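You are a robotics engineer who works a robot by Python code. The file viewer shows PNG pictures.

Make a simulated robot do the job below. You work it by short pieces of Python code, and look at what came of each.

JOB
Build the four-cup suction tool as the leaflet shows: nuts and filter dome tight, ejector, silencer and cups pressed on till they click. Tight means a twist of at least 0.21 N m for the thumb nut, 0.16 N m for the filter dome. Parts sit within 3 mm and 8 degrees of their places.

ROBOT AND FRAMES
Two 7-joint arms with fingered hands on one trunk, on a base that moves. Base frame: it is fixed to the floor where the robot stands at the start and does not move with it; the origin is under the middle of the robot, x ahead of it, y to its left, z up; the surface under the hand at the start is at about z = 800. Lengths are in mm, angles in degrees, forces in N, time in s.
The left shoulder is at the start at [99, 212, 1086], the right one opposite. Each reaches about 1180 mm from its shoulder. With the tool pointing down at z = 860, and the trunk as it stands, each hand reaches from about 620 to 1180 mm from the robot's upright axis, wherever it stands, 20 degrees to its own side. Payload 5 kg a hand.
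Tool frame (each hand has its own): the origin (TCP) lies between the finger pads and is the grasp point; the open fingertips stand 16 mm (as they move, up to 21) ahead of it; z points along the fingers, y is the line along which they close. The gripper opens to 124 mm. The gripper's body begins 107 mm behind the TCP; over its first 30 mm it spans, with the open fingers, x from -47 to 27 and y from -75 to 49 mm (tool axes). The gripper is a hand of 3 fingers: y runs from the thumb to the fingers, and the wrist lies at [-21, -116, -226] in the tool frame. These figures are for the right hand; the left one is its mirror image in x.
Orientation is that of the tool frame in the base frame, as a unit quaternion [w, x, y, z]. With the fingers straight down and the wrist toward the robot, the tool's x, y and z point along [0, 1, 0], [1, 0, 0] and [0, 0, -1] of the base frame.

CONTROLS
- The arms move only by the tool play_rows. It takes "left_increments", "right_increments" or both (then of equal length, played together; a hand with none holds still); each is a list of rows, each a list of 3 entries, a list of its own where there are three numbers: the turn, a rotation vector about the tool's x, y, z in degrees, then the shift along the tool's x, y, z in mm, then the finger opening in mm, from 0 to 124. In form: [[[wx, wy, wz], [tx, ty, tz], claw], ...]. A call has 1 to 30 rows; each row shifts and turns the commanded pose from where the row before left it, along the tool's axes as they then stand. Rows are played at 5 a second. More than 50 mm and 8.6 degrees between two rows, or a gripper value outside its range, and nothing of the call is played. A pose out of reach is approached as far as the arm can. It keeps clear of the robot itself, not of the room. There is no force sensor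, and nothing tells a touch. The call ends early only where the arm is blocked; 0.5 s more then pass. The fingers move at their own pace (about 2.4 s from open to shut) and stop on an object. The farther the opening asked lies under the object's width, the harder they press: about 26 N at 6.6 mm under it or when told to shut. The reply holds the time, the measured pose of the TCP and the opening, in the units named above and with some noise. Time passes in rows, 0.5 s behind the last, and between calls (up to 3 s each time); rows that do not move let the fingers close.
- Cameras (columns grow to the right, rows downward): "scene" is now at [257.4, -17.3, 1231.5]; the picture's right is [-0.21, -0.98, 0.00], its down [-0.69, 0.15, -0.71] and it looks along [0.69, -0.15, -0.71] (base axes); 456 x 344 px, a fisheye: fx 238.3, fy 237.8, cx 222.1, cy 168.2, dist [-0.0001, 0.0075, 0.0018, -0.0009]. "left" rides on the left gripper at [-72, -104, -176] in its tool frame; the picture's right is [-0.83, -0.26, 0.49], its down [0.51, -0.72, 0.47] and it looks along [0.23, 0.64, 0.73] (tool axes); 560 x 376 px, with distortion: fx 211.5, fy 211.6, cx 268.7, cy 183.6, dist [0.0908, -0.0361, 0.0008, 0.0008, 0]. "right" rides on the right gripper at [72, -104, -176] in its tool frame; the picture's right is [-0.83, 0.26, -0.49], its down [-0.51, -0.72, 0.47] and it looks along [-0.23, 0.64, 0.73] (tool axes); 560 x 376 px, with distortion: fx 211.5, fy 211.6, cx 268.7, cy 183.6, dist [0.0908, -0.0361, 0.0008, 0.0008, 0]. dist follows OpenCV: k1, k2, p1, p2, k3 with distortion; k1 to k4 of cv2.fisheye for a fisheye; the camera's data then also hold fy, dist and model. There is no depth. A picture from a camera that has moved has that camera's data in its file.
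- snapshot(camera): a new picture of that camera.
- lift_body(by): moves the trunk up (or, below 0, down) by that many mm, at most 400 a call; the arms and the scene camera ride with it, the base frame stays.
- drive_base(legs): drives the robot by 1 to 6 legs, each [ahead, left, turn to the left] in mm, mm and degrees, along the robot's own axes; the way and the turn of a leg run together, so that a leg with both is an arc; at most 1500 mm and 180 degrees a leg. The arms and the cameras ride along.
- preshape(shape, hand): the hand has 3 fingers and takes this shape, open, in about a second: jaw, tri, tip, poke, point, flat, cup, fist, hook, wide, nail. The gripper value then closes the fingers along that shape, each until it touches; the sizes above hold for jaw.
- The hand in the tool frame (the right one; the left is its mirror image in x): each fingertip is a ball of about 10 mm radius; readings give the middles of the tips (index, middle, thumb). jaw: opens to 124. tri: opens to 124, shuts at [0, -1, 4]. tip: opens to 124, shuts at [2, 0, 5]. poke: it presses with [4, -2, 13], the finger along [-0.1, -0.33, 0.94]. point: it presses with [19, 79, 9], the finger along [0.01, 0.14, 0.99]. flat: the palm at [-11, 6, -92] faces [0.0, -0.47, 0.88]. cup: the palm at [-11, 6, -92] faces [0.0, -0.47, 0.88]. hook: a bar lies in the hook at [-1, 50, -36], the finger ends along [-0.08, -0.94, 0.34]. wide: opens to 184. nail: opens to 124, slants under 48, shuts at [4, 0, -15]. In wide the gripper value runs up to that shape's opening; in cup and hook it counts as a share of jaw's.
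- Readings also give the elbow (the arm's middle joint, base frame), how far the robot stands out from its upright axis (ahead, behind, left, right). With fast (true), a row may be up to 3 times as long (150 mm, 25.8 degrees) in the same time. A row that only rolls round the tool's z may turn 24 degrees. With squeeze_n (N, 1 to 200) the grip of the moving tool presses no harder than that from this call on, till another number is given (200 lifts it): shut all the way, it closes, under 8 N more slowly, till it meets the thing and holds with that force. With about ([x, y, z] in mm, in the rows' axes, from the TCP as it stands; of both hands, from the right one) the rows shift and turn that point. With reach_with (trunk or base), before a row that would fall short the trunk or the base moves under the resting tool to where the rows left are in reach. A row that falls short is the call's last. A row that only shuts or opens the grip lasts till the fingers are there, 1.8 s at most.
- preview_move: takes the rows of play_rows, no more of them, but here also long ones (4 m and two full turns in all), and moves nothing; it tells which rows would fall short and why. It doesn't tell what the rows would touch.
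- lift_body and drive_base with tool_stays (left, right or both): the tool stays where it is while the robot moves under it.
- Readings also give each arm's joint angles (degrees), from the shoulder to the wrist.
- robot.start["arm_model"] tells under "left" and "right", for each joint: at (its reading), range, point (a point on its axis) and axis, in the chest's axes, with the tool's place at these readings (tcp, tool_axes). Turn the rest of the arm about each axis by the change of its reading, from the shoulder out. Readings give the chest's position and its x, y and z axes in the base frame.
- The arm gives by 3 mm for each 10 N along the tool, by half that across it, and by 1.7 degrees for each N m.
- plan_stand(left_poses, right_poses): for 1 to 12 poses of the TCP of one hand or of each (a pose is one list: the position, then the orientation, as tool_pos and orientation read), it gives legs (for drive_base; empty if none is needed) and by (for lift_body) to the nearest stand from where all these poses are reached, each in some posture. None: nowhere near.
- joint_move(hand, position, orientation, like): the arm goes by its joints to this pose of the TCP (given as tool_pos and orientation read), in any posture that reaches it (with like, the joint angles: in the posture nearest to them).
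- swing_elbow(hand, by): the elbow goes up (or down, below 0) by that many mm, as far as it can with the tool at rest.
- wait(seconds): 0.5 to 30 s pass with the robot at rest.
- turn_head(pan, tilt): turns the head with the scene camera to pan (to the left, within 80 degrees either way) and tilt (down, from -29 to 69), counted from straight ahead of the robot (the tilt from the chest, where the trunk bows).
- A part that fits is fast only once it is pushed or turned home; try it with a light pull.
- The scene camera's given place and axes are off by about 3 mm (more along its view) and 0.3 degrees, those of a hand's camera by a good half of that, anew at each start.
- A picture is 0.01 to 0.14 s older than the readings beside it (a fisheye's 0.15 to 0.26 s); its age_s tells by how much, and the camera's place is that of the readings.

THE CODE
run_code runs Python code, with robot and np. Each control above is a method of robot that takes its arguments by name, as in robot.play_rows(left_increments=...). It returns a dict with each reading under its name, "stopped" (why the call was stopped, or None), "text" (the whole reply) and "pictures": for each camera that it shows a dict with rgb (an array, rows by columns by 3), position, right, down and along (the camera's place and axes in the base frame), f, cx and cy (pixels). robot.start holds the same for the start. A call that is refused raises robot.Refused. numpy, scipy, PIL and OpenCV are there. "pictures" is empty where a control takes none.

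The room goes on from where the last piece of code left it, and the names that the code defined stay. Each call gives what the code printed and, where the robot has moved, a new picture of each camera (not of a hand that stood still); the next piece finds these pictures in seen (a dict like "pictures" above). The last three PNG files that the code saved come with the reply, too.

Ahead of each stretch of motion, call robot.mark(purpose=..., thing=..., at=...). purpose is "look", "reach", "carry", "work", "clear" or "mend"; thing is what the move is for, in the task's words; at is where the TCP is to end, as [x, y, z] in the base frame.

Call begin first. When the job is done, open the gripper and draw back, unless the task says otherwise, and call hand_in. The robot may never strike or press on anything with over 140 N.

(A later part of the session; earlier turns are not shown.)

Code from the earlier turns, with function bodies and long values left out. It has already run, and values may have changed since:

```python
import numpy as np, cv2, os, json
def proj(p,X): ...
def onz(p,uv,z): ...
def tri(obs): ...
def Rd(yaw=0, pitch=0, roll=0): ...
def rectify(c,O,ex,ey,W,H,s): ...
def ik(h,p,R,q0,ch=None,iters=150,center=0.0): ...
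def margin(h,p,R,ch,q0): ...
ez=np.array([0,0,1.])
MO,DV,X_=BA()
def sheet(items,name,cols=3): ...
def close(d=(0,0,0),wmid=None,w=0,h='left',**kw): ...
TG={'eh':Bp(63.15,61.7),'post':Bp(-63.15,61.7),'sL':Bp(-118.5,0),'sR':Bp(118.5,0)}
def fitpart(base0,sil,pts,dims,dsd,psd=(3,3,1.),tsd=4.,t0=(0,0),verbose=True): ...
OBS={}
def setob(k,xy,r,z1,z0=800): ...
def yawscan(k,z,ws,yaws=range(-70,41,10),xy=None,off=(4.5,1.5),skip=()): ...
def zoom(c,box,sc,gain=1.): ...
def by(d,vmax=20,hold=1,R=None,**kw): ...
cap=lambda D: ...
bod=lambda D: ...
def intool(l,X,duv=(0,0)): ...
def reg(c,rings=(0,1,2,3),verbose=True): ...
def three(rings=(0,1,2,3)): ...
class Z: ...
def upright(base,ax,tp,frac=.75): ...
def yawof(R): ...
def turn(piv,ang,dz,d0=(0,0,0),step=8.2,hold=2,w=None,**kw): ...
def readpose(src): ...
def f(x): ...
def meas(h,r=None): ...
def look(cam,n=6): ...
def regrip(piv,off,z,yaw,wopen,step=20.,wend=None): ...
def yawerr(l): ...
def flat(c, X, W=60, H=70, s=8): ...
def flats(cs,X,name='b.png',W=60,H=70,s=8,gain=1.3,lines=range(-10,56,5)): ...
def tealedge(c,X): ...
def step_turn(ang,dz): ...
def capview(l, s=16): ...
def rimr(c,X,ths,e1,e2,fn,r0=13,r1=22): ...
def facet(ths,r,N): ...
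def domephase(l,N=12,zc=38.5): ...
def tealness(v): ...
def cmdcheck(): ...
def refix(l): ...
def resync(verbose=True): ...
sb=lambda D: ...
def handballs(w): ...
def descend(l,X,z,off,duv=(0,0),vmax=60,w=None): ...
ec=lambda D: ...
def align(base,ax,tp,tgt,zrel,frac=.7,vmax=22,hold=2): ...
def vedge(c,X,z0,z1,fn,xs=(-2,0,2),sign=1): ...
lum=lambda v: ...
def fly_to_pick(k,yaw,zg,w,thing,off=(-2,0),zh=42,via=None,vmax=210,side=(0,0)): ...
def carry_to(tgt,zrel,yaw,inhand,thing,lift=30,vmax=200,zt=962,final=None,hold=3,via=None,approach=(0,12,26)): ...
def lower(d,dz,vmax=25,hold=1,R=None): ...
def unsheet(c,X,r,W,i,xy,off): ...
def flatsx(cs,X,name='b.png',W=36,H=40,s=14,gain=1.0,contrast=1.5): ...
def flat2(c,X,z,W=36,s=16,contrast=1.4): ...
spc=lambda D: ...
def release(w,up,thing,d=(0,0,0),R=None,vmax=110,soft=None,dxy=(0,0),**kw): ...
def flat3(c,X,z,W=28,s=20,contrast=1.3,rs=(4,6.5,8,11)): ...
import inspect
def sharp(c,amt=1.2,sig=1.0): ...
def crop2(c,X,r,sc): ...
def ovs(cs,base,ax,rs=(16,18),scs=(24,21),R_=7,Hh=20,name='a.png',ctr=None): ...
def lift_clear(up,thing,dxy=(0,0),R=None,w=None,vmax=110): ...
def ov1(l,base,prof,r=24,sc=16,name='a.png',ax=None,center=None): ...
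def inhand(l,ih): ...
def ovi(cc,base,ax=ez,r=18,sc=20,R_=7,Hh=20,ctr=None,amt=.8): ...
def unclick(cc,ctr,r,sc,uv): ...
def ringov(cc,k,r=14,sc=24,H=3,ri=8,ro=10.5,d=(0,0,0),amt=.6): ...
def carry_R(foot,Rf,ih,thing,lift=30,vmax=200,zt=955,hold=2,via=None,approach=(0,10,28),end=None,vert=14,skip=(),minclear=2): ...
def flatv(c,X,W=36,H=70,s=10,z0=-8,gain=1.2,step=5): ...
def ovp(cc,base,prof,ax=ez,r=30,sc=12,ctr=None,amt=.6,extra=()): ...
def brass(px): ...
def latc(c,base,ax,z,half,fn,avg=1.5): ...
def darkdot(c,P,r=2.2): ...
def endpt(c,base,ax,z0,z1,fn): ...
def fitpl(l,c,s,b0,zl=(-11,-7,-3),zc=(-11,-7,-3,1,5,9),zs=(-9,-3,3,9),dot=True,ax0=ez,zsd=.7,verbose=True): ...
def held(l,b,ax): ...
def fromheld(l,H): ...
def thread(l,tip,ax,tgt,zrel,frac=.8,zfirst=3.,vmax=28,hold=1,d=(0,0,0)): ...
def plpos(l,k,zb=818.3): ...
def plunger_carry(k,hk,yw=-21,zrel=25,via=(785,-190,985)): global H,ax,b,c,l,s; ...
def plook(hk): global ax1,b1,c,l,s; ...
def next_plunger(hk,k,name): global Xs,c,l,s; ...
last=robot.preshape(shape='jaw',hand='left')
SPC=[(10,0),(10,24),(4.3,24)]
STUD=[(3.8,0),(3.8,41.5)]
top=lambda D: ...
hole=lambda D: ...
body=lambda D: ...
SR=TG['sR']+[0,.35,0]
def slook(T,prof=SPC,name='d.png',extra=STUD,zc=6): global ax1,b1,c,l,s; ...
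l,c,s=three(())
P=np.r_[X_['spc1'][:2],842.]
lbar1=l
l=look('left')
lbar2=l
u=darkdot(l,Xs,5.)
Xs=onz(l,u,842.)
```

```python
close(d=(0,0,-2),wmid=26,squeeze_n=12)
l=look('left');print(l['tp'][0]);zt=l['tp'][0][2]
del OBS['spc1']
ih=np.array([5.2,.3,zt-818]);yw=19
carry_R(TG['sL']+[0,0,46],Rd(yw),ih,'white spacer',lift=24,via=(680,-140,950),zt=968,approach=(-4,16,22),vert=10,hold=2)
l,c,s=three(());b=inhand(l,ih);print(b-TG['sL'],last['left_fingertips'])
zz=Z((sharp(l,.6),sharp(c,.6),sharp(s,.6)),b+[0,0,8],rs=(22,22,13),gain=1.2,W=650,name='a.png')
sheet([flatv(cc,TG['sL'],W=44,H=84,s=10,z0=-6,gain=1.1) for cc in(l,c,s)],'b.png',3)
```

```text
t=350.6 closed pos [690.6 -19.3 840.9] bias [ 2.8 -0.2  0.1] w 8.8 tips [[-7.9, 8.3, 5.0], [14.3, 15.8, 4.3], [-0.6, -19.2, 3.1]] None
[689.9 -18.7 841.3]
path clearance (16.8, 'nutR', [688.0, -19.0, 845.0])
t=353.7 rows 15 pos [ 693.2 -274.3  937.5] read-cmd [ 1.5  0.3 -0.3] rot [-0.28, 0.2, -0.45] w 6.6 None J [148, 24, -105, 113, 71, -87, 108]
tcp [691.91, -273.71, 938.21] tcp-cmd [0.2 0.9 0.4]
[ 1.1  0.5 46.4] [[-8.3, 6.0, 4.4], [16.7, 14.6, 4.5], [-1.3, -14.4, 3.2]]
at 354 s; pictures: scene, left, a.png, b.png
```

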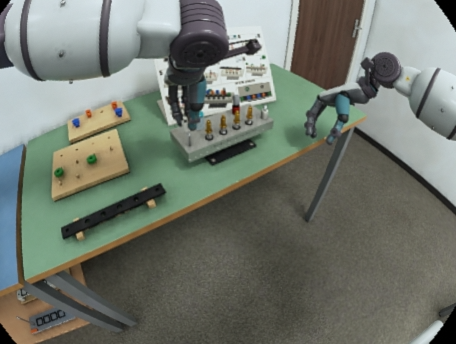

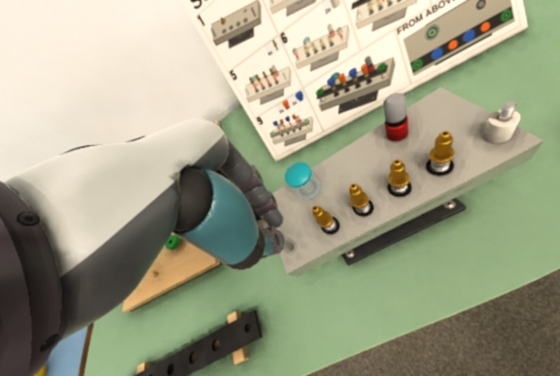

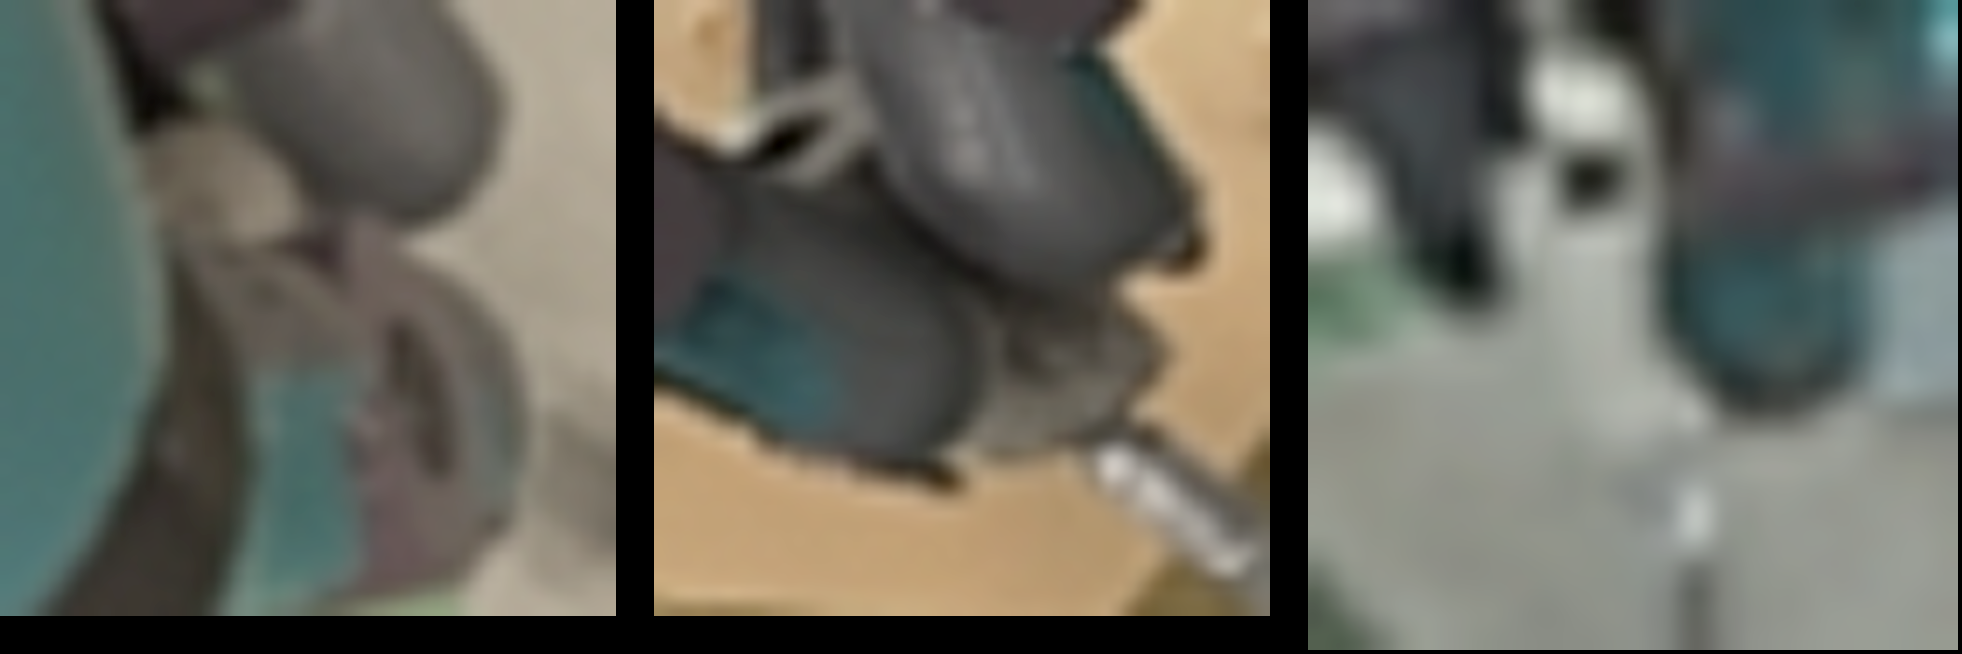

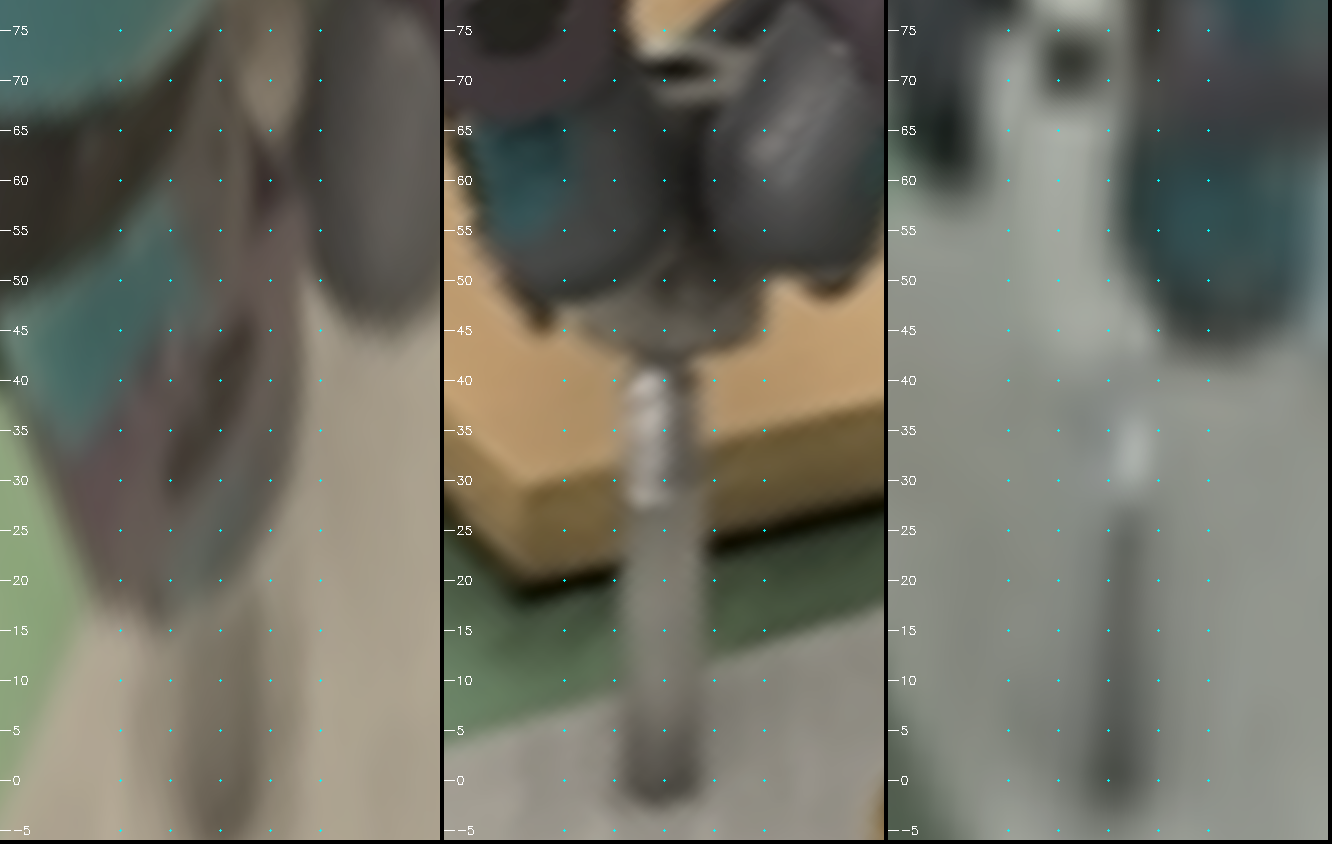

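```python
sil=[(l,top,zz.L((152,138),(200,122),(250,137),(302,205))),
     (c,top,zz.R((740,125),(790,95),(845,74),(858,152),(812,181))),(c,body,zz.R((1165,352),(1150,388),(1100,428),(1040,452),(985,458),(1128,300)))]
pts=[(c,lambda D:D['H'],zz.R((783,143))[0]),(s,lambda D:D['H'],zz.S((1590,180))[0])]
b,ax,D=fitpart(b+[0,2,0],sil,pts,dict(R=10.,H=24.2),dict(R=.15,H=.3),psd=(3,3,.6),tsd=2.5)
print(b-TG['sL'],held(l,b,ax))
sheet([ovp(l,b,SPC,ax,r=27,sc=12,extra=[(TG['sL'],STUD)]),ovp(c,b,SPC,ax,r=32,sc=10,ctr=b+[0,0,0],extra=[(TG['sL'],STUD)]),ovp(s,b,SPC,ax,r=18,sc=18,ctr=b+[0,0,-8],extra=[(TG['sL'],STUD)])],'d.png',3)
```

```text
base [690.09, -267.51, 914.05] tilt [1.9 3.5] sd [0.46, 0.69, 0.29, 1.33, 1.09] {'R': 9.9, 'H': 24.1} res [ 0.1 -0.1 -0.6  0.3 -0.4 -0.3 -0.   0.1 -0.2 -0.1  0.3  0.2 -0.1 -0.3 -0.1  0.   0.3  0.3  0.4]
[ 0.8  1.8 45.5] (array([ 6.5,  0.4, 24.1]), array([ 0.,  0., -1.]))
at 354 s; pictures: d.png
```

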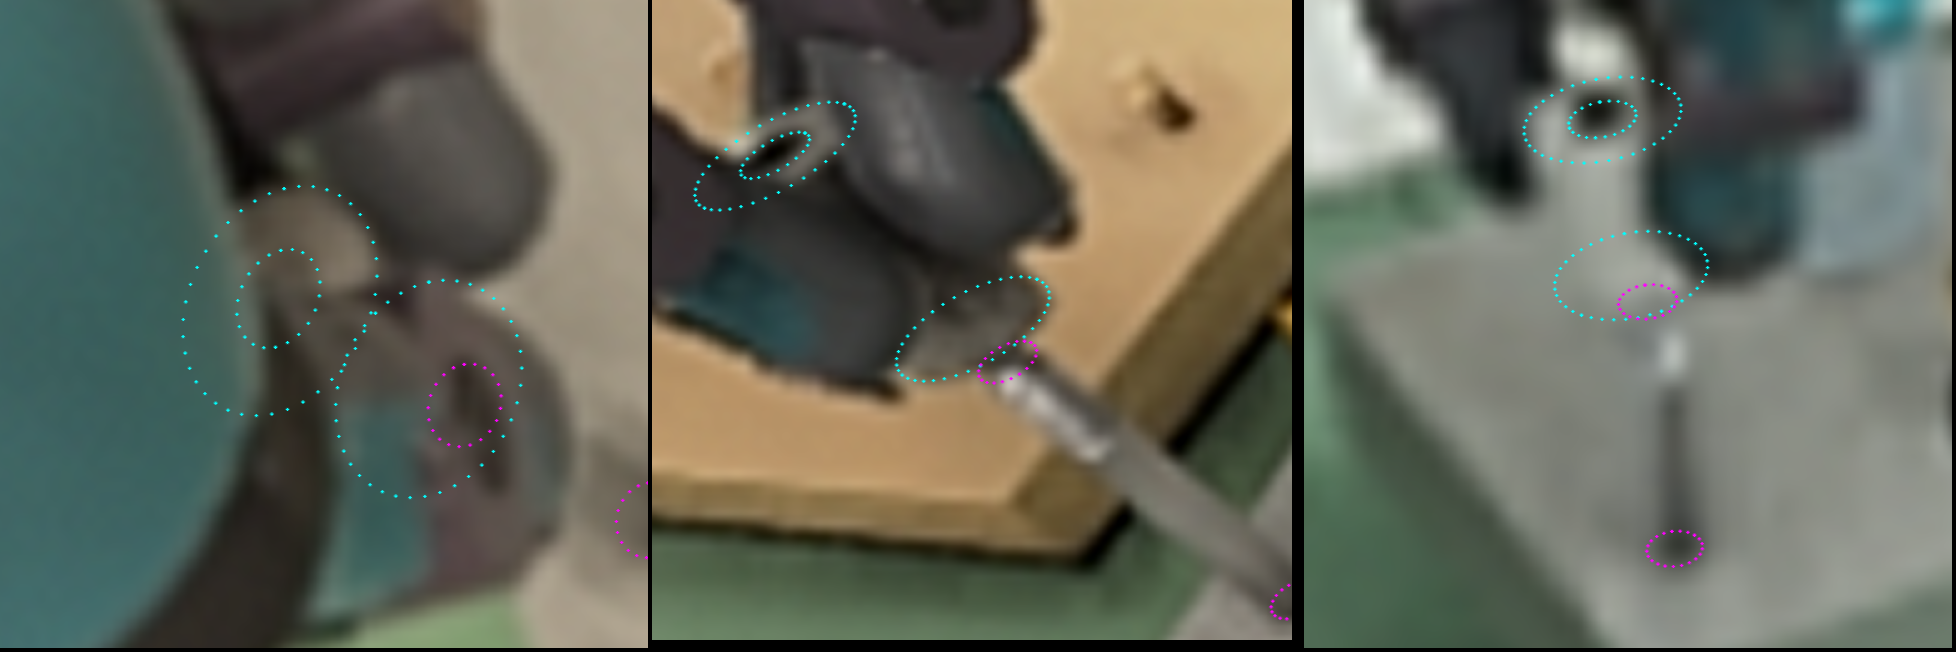

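```python
print([j['range'] for j in robot.start['arm_model']['left']['joints']] if isinstance(robot.start['arm_model']['left'],dict) and 'joints' in robot.start['arm_model']['left'] else robot.start['arm_model']['left'].keys())
b=b+[-.4,0,0];H=held(l,b,ax);SL=TG['sL']+[-.3,0,0]
thread(l,b,ax,SL,42.8,frac=.5,zfirst=1,vmax=10,d=(.4,.4,0))
slook(SL,zc=0)
```

```text
dict_keys(['at', 'range', 'point', 'axis', 'slides', 'tcp', 'tool_axes'])
move [-0.3 -1.4  0. ] -2.7
t=355.0 rows 6 pos [ 690.7 -276.5  935.9] read-cmd [-0.3  0.2  1. ] rot [-0.21, -0.04, -0.04] w 6.9 None J [149, 22, -106, 113, 70, -89, 109]
tcp [690.74, -275.99, 935.59] tcp-cmd [-0.3  0.7  0.7]
rigid base [-0.   0.2 43.1] tilt [0.7 1.7] [[-8.3, 6.0, 4.4], [16.7, 14.6, 4.5], [0.3, -15.7, 3.5]]
at 355 s; pictures: scene, d.png
```

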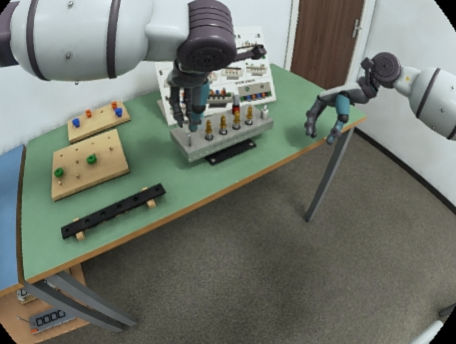

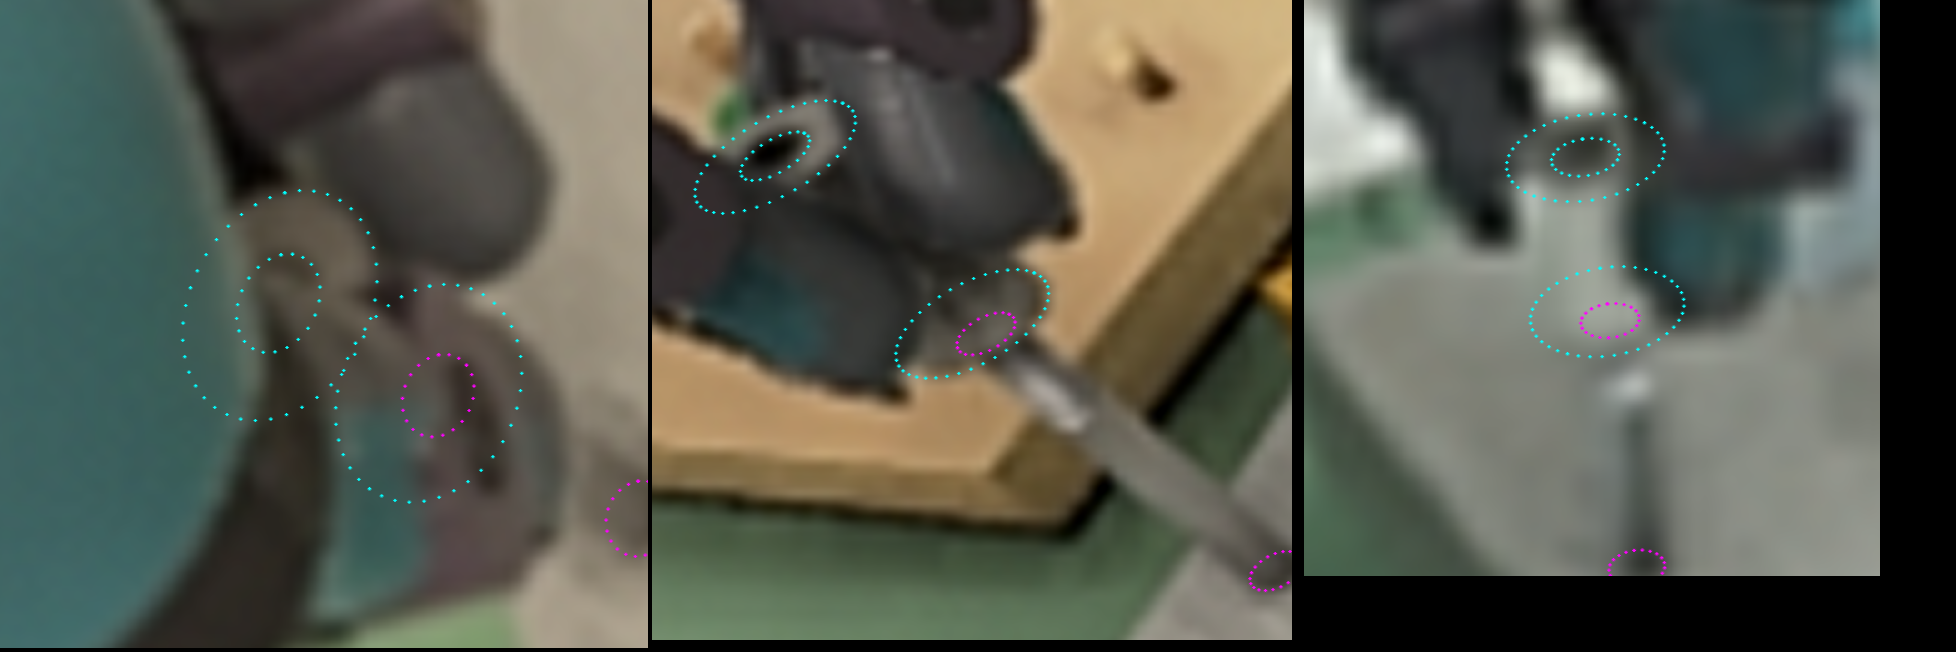

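```python
print(robot.start['arm_model']['left']['range'])
by((0,-.1,-5),vmax=10,hold=1)
slook(SL,zc=0)
```

```text
[[-66.0, 170.0], [-23.0, 147.0], [-147.0, 147.0], [2.0, 144.0], [-164.0, 164.0], [-115.0, 115.0], [-172.0, 172.0]]
t=356.3 rows 6 pos [ 692.2 -277.4  930.5] read-cmd [ 1.2 -0.6  0.6] rot [-0.23, 0.12, -0.04] w 7.6 None J [148, 22, -106, 113, 70, -88, 109]
tcp [691.7, -276.55, 931.07] tcp-cmd [0.7 0.2 1.1]
rigid base [ 0.9 -0.3 38.6] tilt [0.7 1.7] [[-8.6, 6.9, 3.7], [14.9, 15.3, 5.0], [0.3, -15.7, 3.5]]
at 356 s; pictures: scene, left, d.png
```

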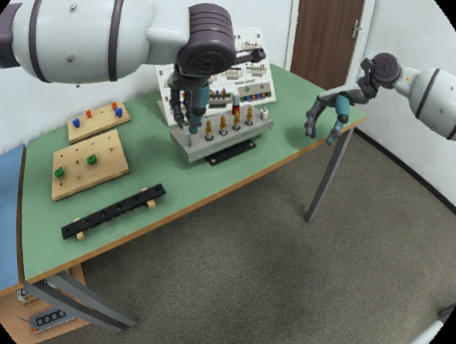

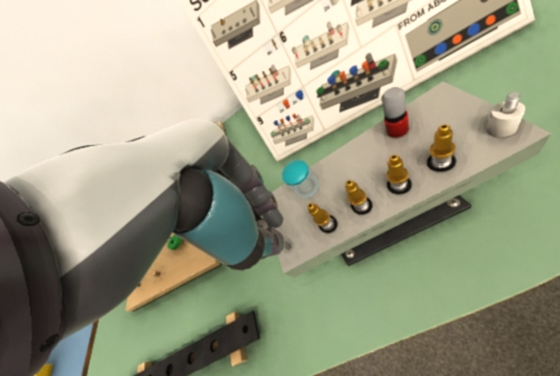

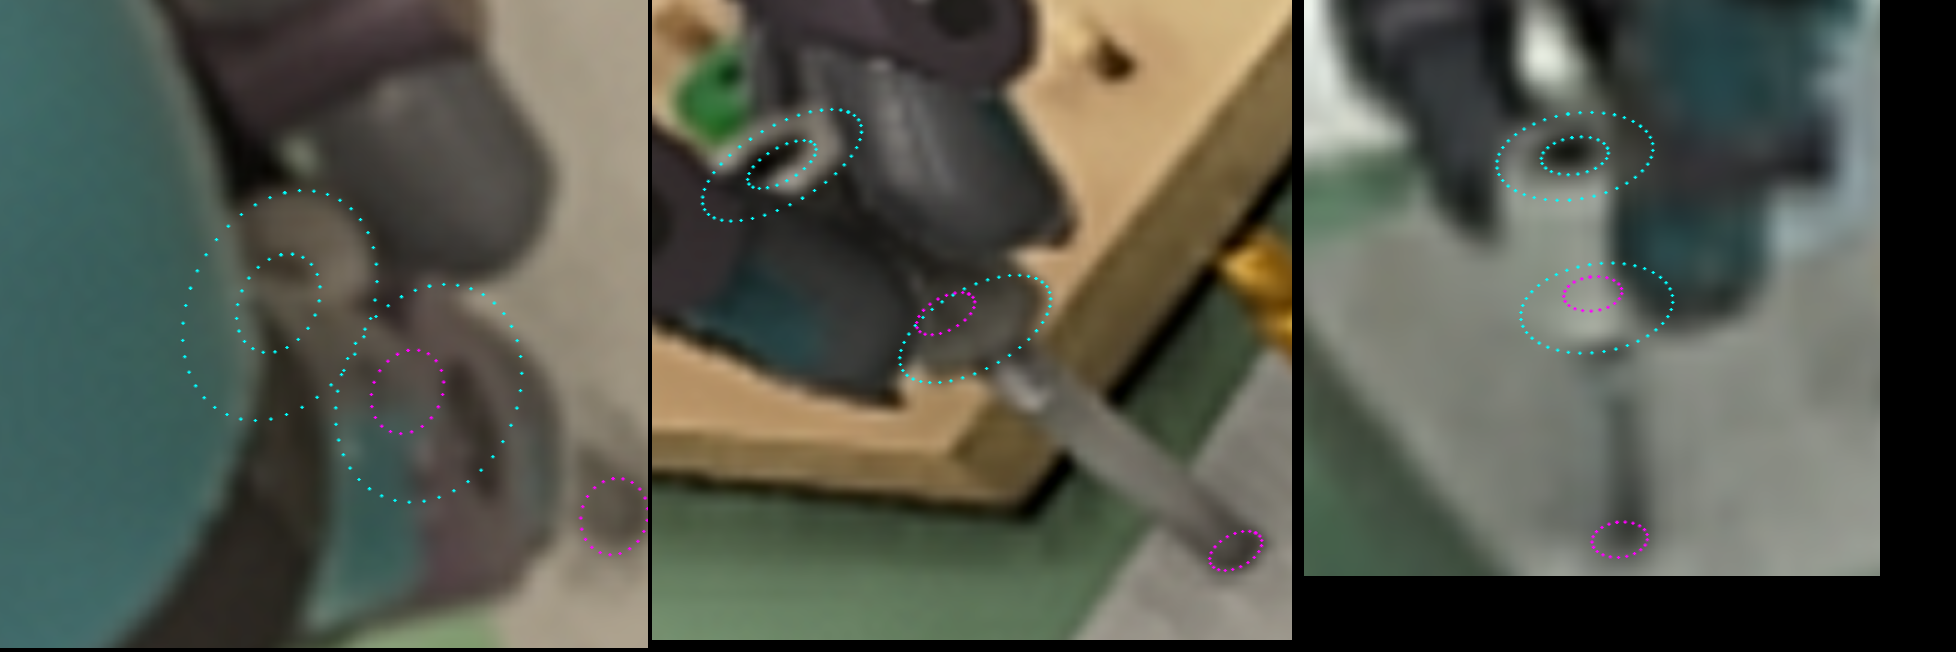

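```python
by((-.3,.1,-7),vmax=16,hold=0)
slook(SL,zc=0)
```

```text
t=357.4 rows 5 pos [ 690.7 -277.3  922.3] read-cmd [-0.  -0.6 -0.6] rot [-0.23, 0.12, -0.04] w 7.6 None J [148, 22, -107, 113, 69, -88, 110]
tcp [690.91, -276.24, 923.71] tcp-cmd [0.2 0.4 0.8]
rigid base [ 0.1 -0.  31.2] tilt [0.7 1.7] [[-8.6, 6.9, 3.7], [14.9, 15.3, 5.0], [0.3, -15.7, 3.5]]
at 357 s; pictures: scene, left, d.png
```

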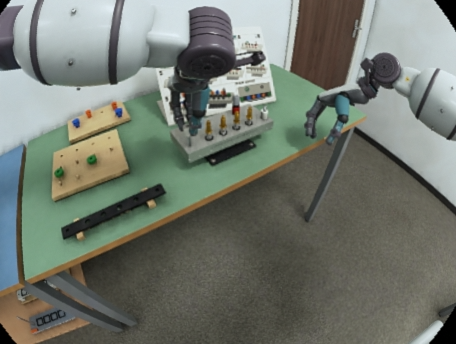

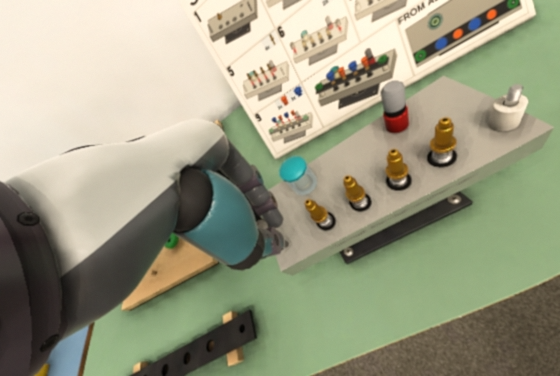

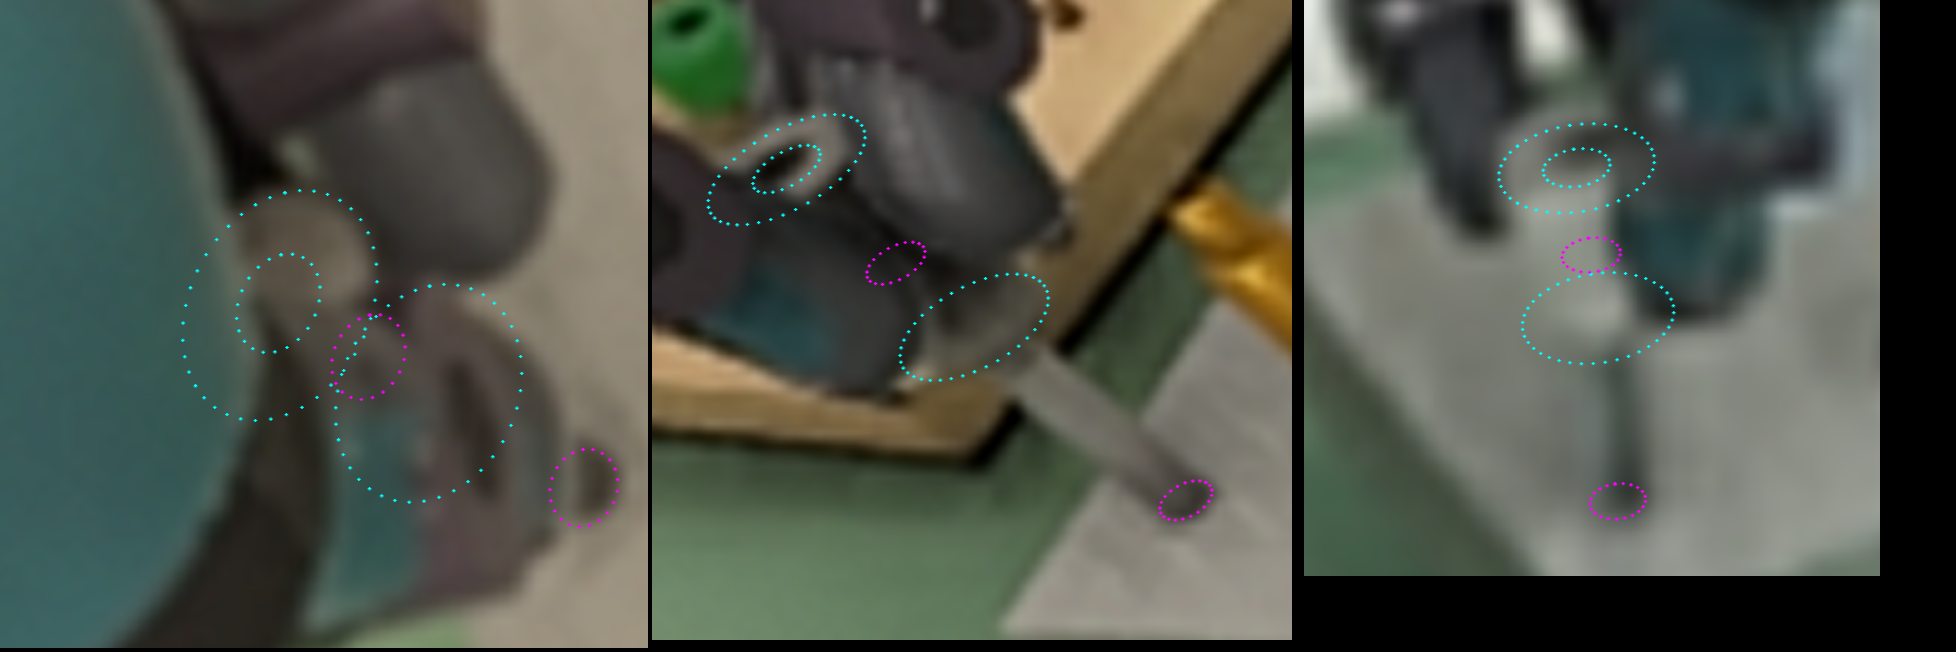

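```python
lbar3=l
by((0,0,-30.5),vmax=35,hold=1)
slook(SL,zc=0)
lbar4=l
def topview(c,X,z,W,Hh,s,yaw=0,gain=1.8):
    e1=np.array([np.sin(np.radians(yaw)),-np.cos(np.radians(yaw)),0]);e2=-np.array([np.cos(np.radians(yaw)),np.sin(np.radians(yaw)),0])
    o=np.r_[X[:2],z]-e1*W/2-e2*Hh/2;a=rectify(c,o,e1,e2,W,Hh,s);a=np.clip(255*(a/255.)**(1/gain),0,255).astype(np.uint8).copy()
    for u in range(-int(W/2)//10*10,int(W/2)+1,10):
        for v in range(-int(Hh/2)//10*10,int(Hh/2)+1,10): cv2.circle(a,(int((u+W/2)*s),int((v+Hh/2)*s)),2 if u%50==0 and v==0 else 1,(0,255,255),-1)
    return a
BC=np.array([564.,-68,822])
sheet([topview(cc,BC,822,300,60,6,21) for cc in(lbar1,lbar2,lbar3,s,c)],'a.png',1)
```

```text
t=359.1 rows 8 pos [ 691.6 -277.1  894.2] read-cmd [ 0.9 -0.4  1.8] rot [-0.21, -0.04, -0.04] w 4.5 None J [146, 22, -108, 114, 67, -87, 112]
tcp [690.51, -276.69, 894.54] tcp-cmd [-0.2 -0.   2.1]
rigid base [-0.3 -0.5  2. ] tilt [0.8 1.8] [[-7.9, 6.6, 3.6], [15.5, 15.4, 5.3], [-0.3, -14.9, 4.0]]
at 359 s; pictures: scene, left, d.png, a.png
```

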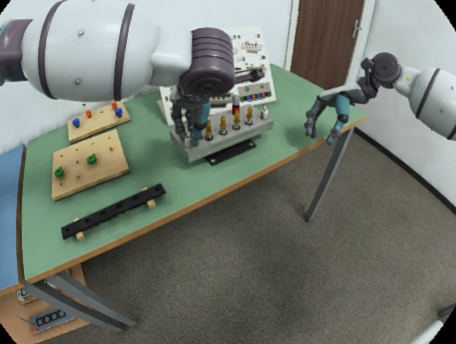

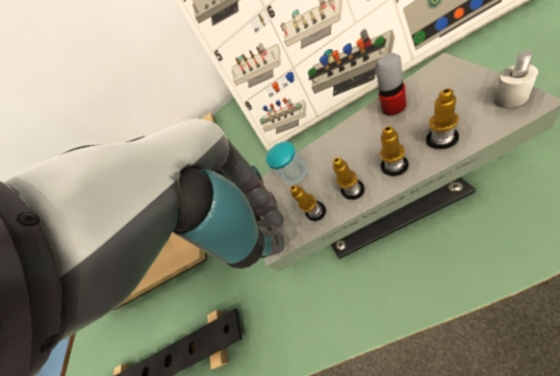

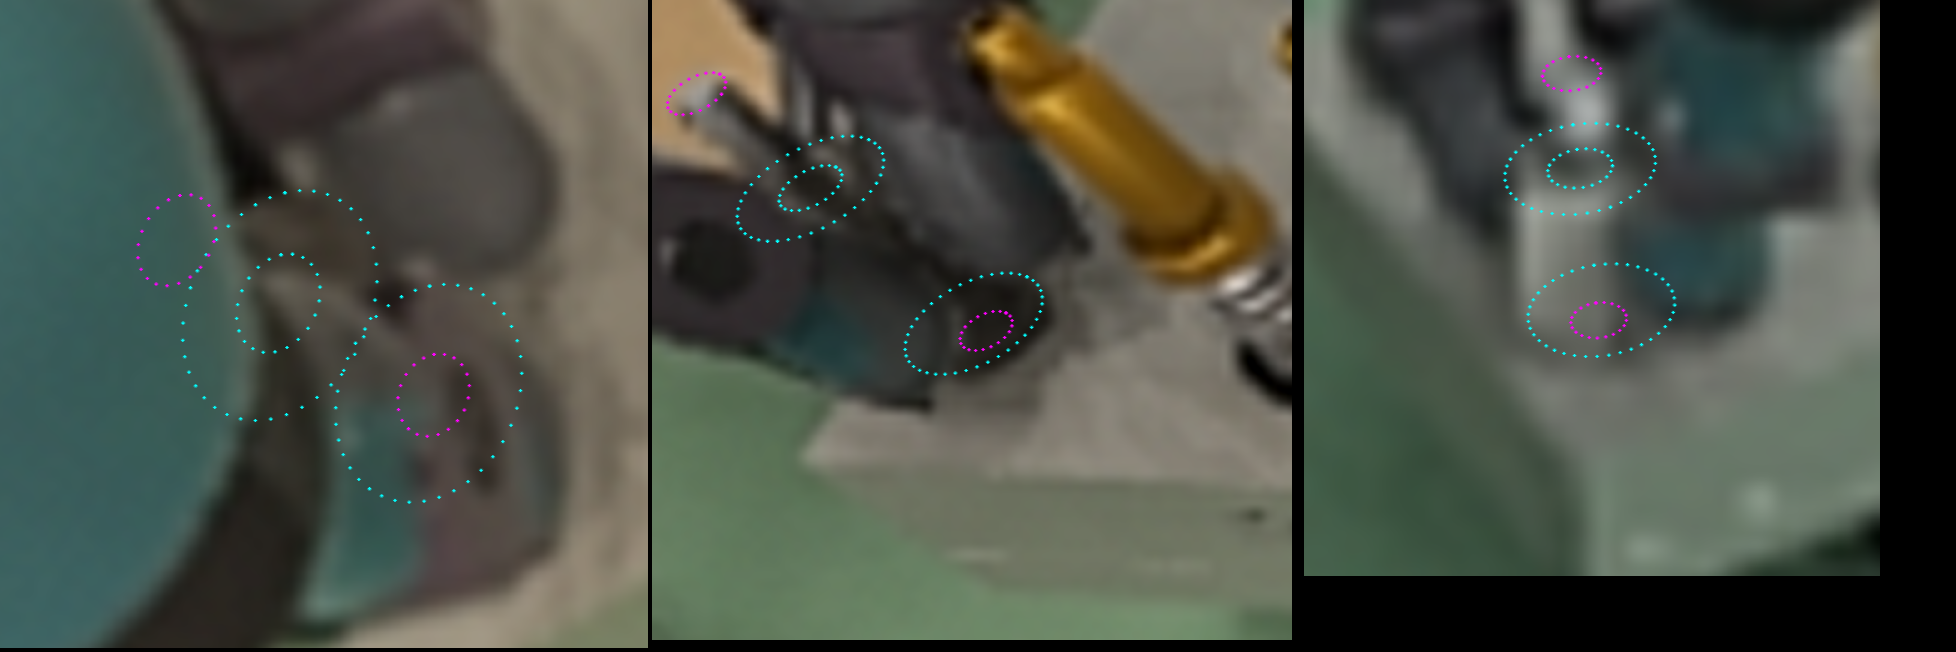

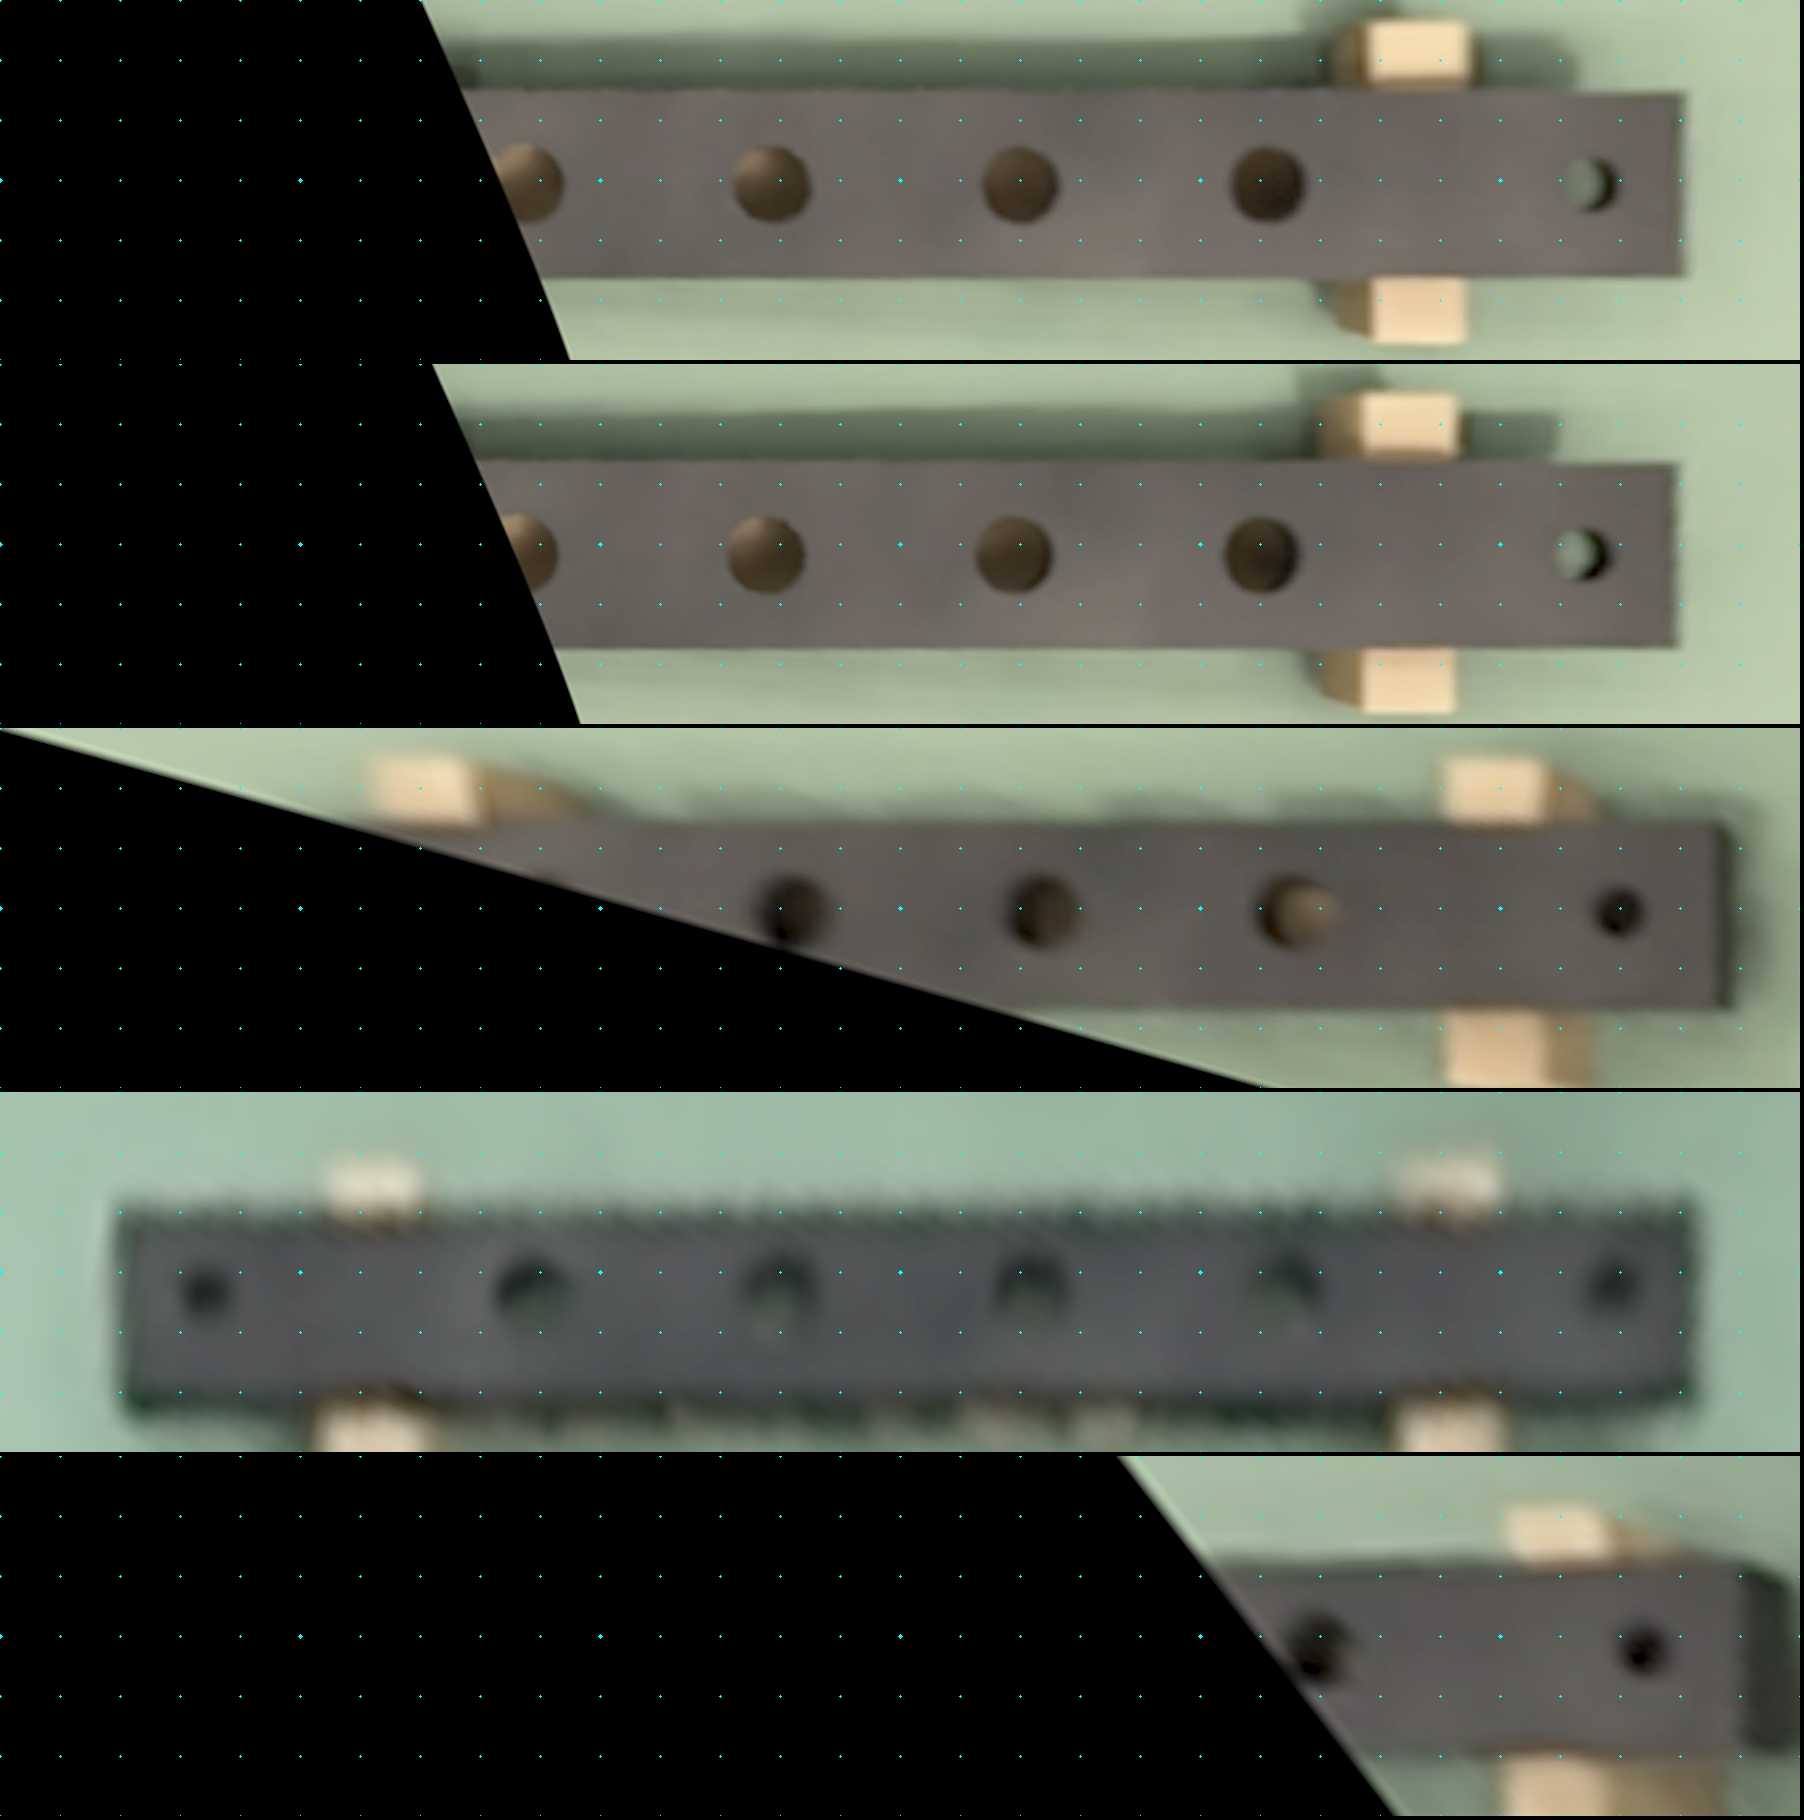

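```python
e1=np.array([np.sin(np.radians(21)),-np.cos(np.radians(21)),0]);e2=-np.array([np.cos(np.radians(21)),np.sin(np.radians(21)),0])
def tv(cc,x,y,row): return (cc,proj(cc,BC+e1*(x/6-150)+e2*((y-364*row)/6-30)))
obs={5:[tv(lbar1,1589,185,0),tv(lbar2,1582,555,1),tv(lbar3,1618,912,2),tv(s,1613,1288,3),tv(c,1642,1651,4)],
4:[tv(lbar1,1268,185,0),tv(lbar2,1261,555,1),tv(lbar3,1297,913,2),tv(s,1286,1292,3),tv(c,1319,1650,4)],
3:[tv(lbar1,1020,185,0),tv(lbar2,1014,555,1),tv(lbar3,1044,913,2),tv(s,1032,1292,3)],
2:[tv(lbar1,772,185,0),tv(lbar2,766,555,1),tv(lbar3,792,913,2),tv(s,781,1293,3)]}
for k,o in obs.items():
    P,e=tri(o);print(k,P,(P-BC)@e1,(P-BC)@e2,e)
print(lbar1['position'],lbar3['position'])
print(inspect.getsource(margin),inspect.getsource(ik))
def sideview(c,X,W,z0,z1,s,yaw=21,gain=2.2):
    a=rectify(c,np.r_[X[:2],z1]-e1*W/2,e1,-ez,W,z1-z0,s);a=np.clip(255*(a/255.)**(1/gain),0,255).astype(np.uint8).copy()
    for zz in range(int(z0),int(z1),5):
        cv2.putText(a,str(zz),(2,int((z1-zz)*s)+4),0,.4,(255,255,255),1)
        for x in range(40,a.shape[1],60): cv2.circle(a,(x,int((z1-zz)*s)),1,(0,255,255),-1)
    return a
ims=[]
for cc in(c,lbar4):
    X=BC+e1*133.5;a=rectify(cc,np.r_[X[:2],835]+e2*30,-e2,-ez,60,45,12);a=np.clip(255*(a/255.)**(1/2.2),0,255).astype(np.uint8).copy()
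    for zz in range(790,836,5):
        cv2.putText(a,str(zz),(2,int((835-zz)*12)+4),0,.4,(255,255,255),1)
        for x in range(60,720,60): cv2.circle(a,(x,int((835-zz)*12)),1,(0,255,255),-1)
    ims.append(a)
sheet(ims,'a.png',2)
```

```text
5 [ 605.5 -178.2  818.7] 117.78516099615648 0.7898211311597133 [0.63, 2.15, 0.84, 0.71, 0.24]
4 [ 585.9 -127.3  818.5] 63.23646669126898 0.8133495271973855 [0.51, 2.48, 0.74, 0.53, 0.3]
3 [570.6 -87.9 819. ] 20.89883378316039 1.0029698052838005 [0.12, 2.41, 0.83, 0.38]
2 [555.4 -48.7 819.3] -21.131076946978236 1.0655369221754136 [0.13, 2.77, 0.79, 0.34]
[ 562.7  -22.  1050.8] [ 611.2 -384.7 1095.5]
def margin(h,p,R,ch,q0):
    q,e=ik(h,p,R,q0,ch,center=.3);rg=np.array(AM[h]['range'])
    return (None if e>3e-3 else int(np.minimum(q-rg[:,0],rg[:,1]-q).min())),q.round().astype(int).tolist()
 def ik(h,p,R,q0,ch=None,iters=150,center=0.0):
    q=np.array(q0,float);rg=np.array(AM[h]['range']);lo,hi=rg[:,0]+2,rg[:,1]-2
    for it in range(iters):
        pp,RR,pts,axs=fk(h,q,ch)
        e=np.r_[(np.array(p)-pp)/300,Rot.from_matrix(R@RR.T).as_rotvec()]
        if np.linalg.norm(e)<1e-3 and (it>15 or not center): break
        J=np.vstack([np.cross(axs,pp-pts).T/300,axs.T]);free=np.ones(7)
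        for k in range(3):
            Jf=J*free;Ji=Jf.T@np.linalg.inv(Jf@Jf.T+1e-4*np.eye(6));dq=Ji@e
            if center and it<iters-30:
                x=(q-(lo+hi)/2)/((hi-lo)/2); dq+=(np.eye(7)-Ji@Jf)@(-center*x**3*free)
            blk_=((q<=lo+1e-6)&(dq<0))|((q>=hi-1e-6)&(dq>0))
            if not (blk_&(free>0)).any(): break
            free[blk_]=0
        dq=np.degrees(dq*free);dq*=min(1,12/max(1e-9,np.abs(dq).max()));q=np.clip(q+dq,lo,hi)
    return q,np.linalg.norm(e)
at 359 s; pictures: a.png
```

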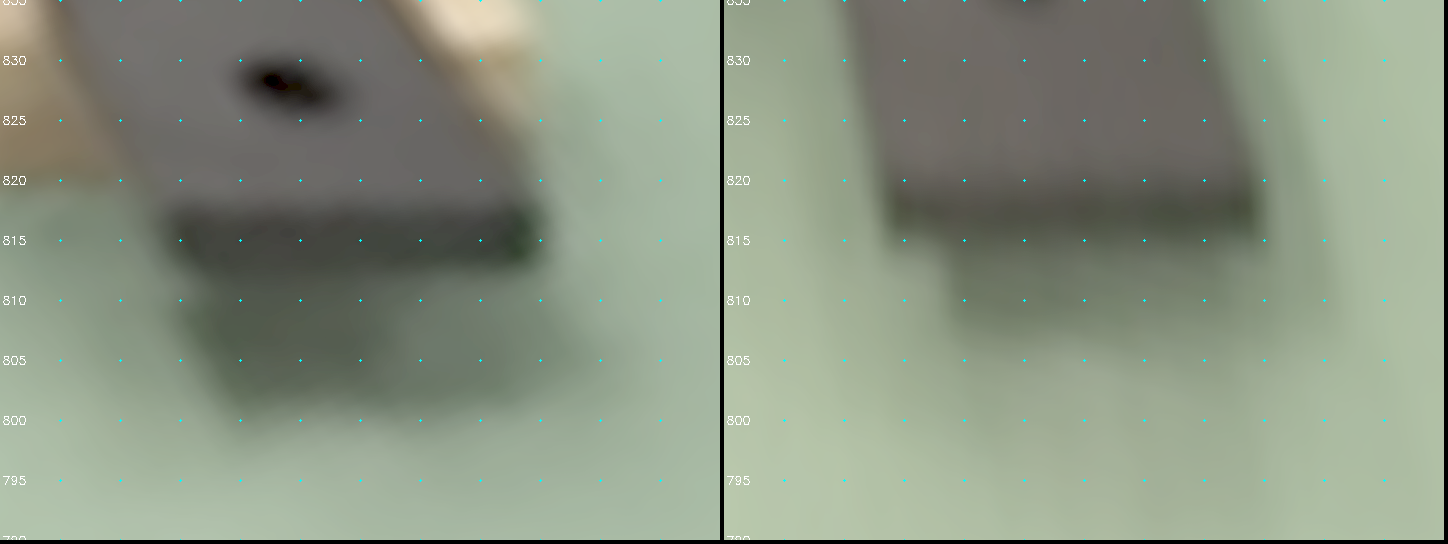

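```python
s=reg(look('scene',30),(),False)
ims=[zoom(sharp(s,.8),(50,170,180,250),10,1.8)]
sheet(ims,'a.png',1)
ims=[zoom(lbar2,(390,110,500,376),5,1.8),zoom(lbar4,(100,290,260,376),5,1.8)]
sheet(ims,'b.png',2)
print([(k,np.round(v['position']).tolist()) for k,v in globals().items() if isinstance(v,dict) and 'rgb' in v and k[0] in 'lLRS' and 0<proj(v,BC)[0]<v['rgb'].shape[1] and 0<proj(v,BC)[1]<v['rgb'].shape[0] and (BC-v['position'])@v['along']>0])
```

```text
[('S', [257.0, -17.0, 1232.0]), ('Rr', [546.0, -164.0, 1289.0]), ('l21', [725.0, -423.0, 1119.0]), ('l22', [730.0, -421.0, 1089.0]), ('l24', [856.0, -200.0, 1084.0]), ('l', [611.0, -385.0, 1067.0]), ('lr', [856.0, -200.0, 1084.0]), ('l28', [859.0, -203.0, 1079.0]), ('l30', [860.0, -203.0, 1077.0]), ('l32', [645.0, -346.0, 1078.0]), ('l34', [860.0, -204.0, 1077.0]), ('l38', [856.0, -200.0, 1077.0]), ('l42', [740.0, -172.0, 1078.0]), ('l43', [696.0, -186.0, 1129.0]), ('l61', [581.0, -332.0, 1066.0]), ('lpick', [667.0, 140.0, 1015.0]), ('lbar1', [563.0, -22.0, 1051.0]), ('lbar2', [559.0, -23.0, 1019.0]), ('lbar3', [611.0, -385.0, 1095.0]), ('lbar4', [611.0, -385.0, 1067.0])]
at 359 s; pictures: a.png, b.png
```

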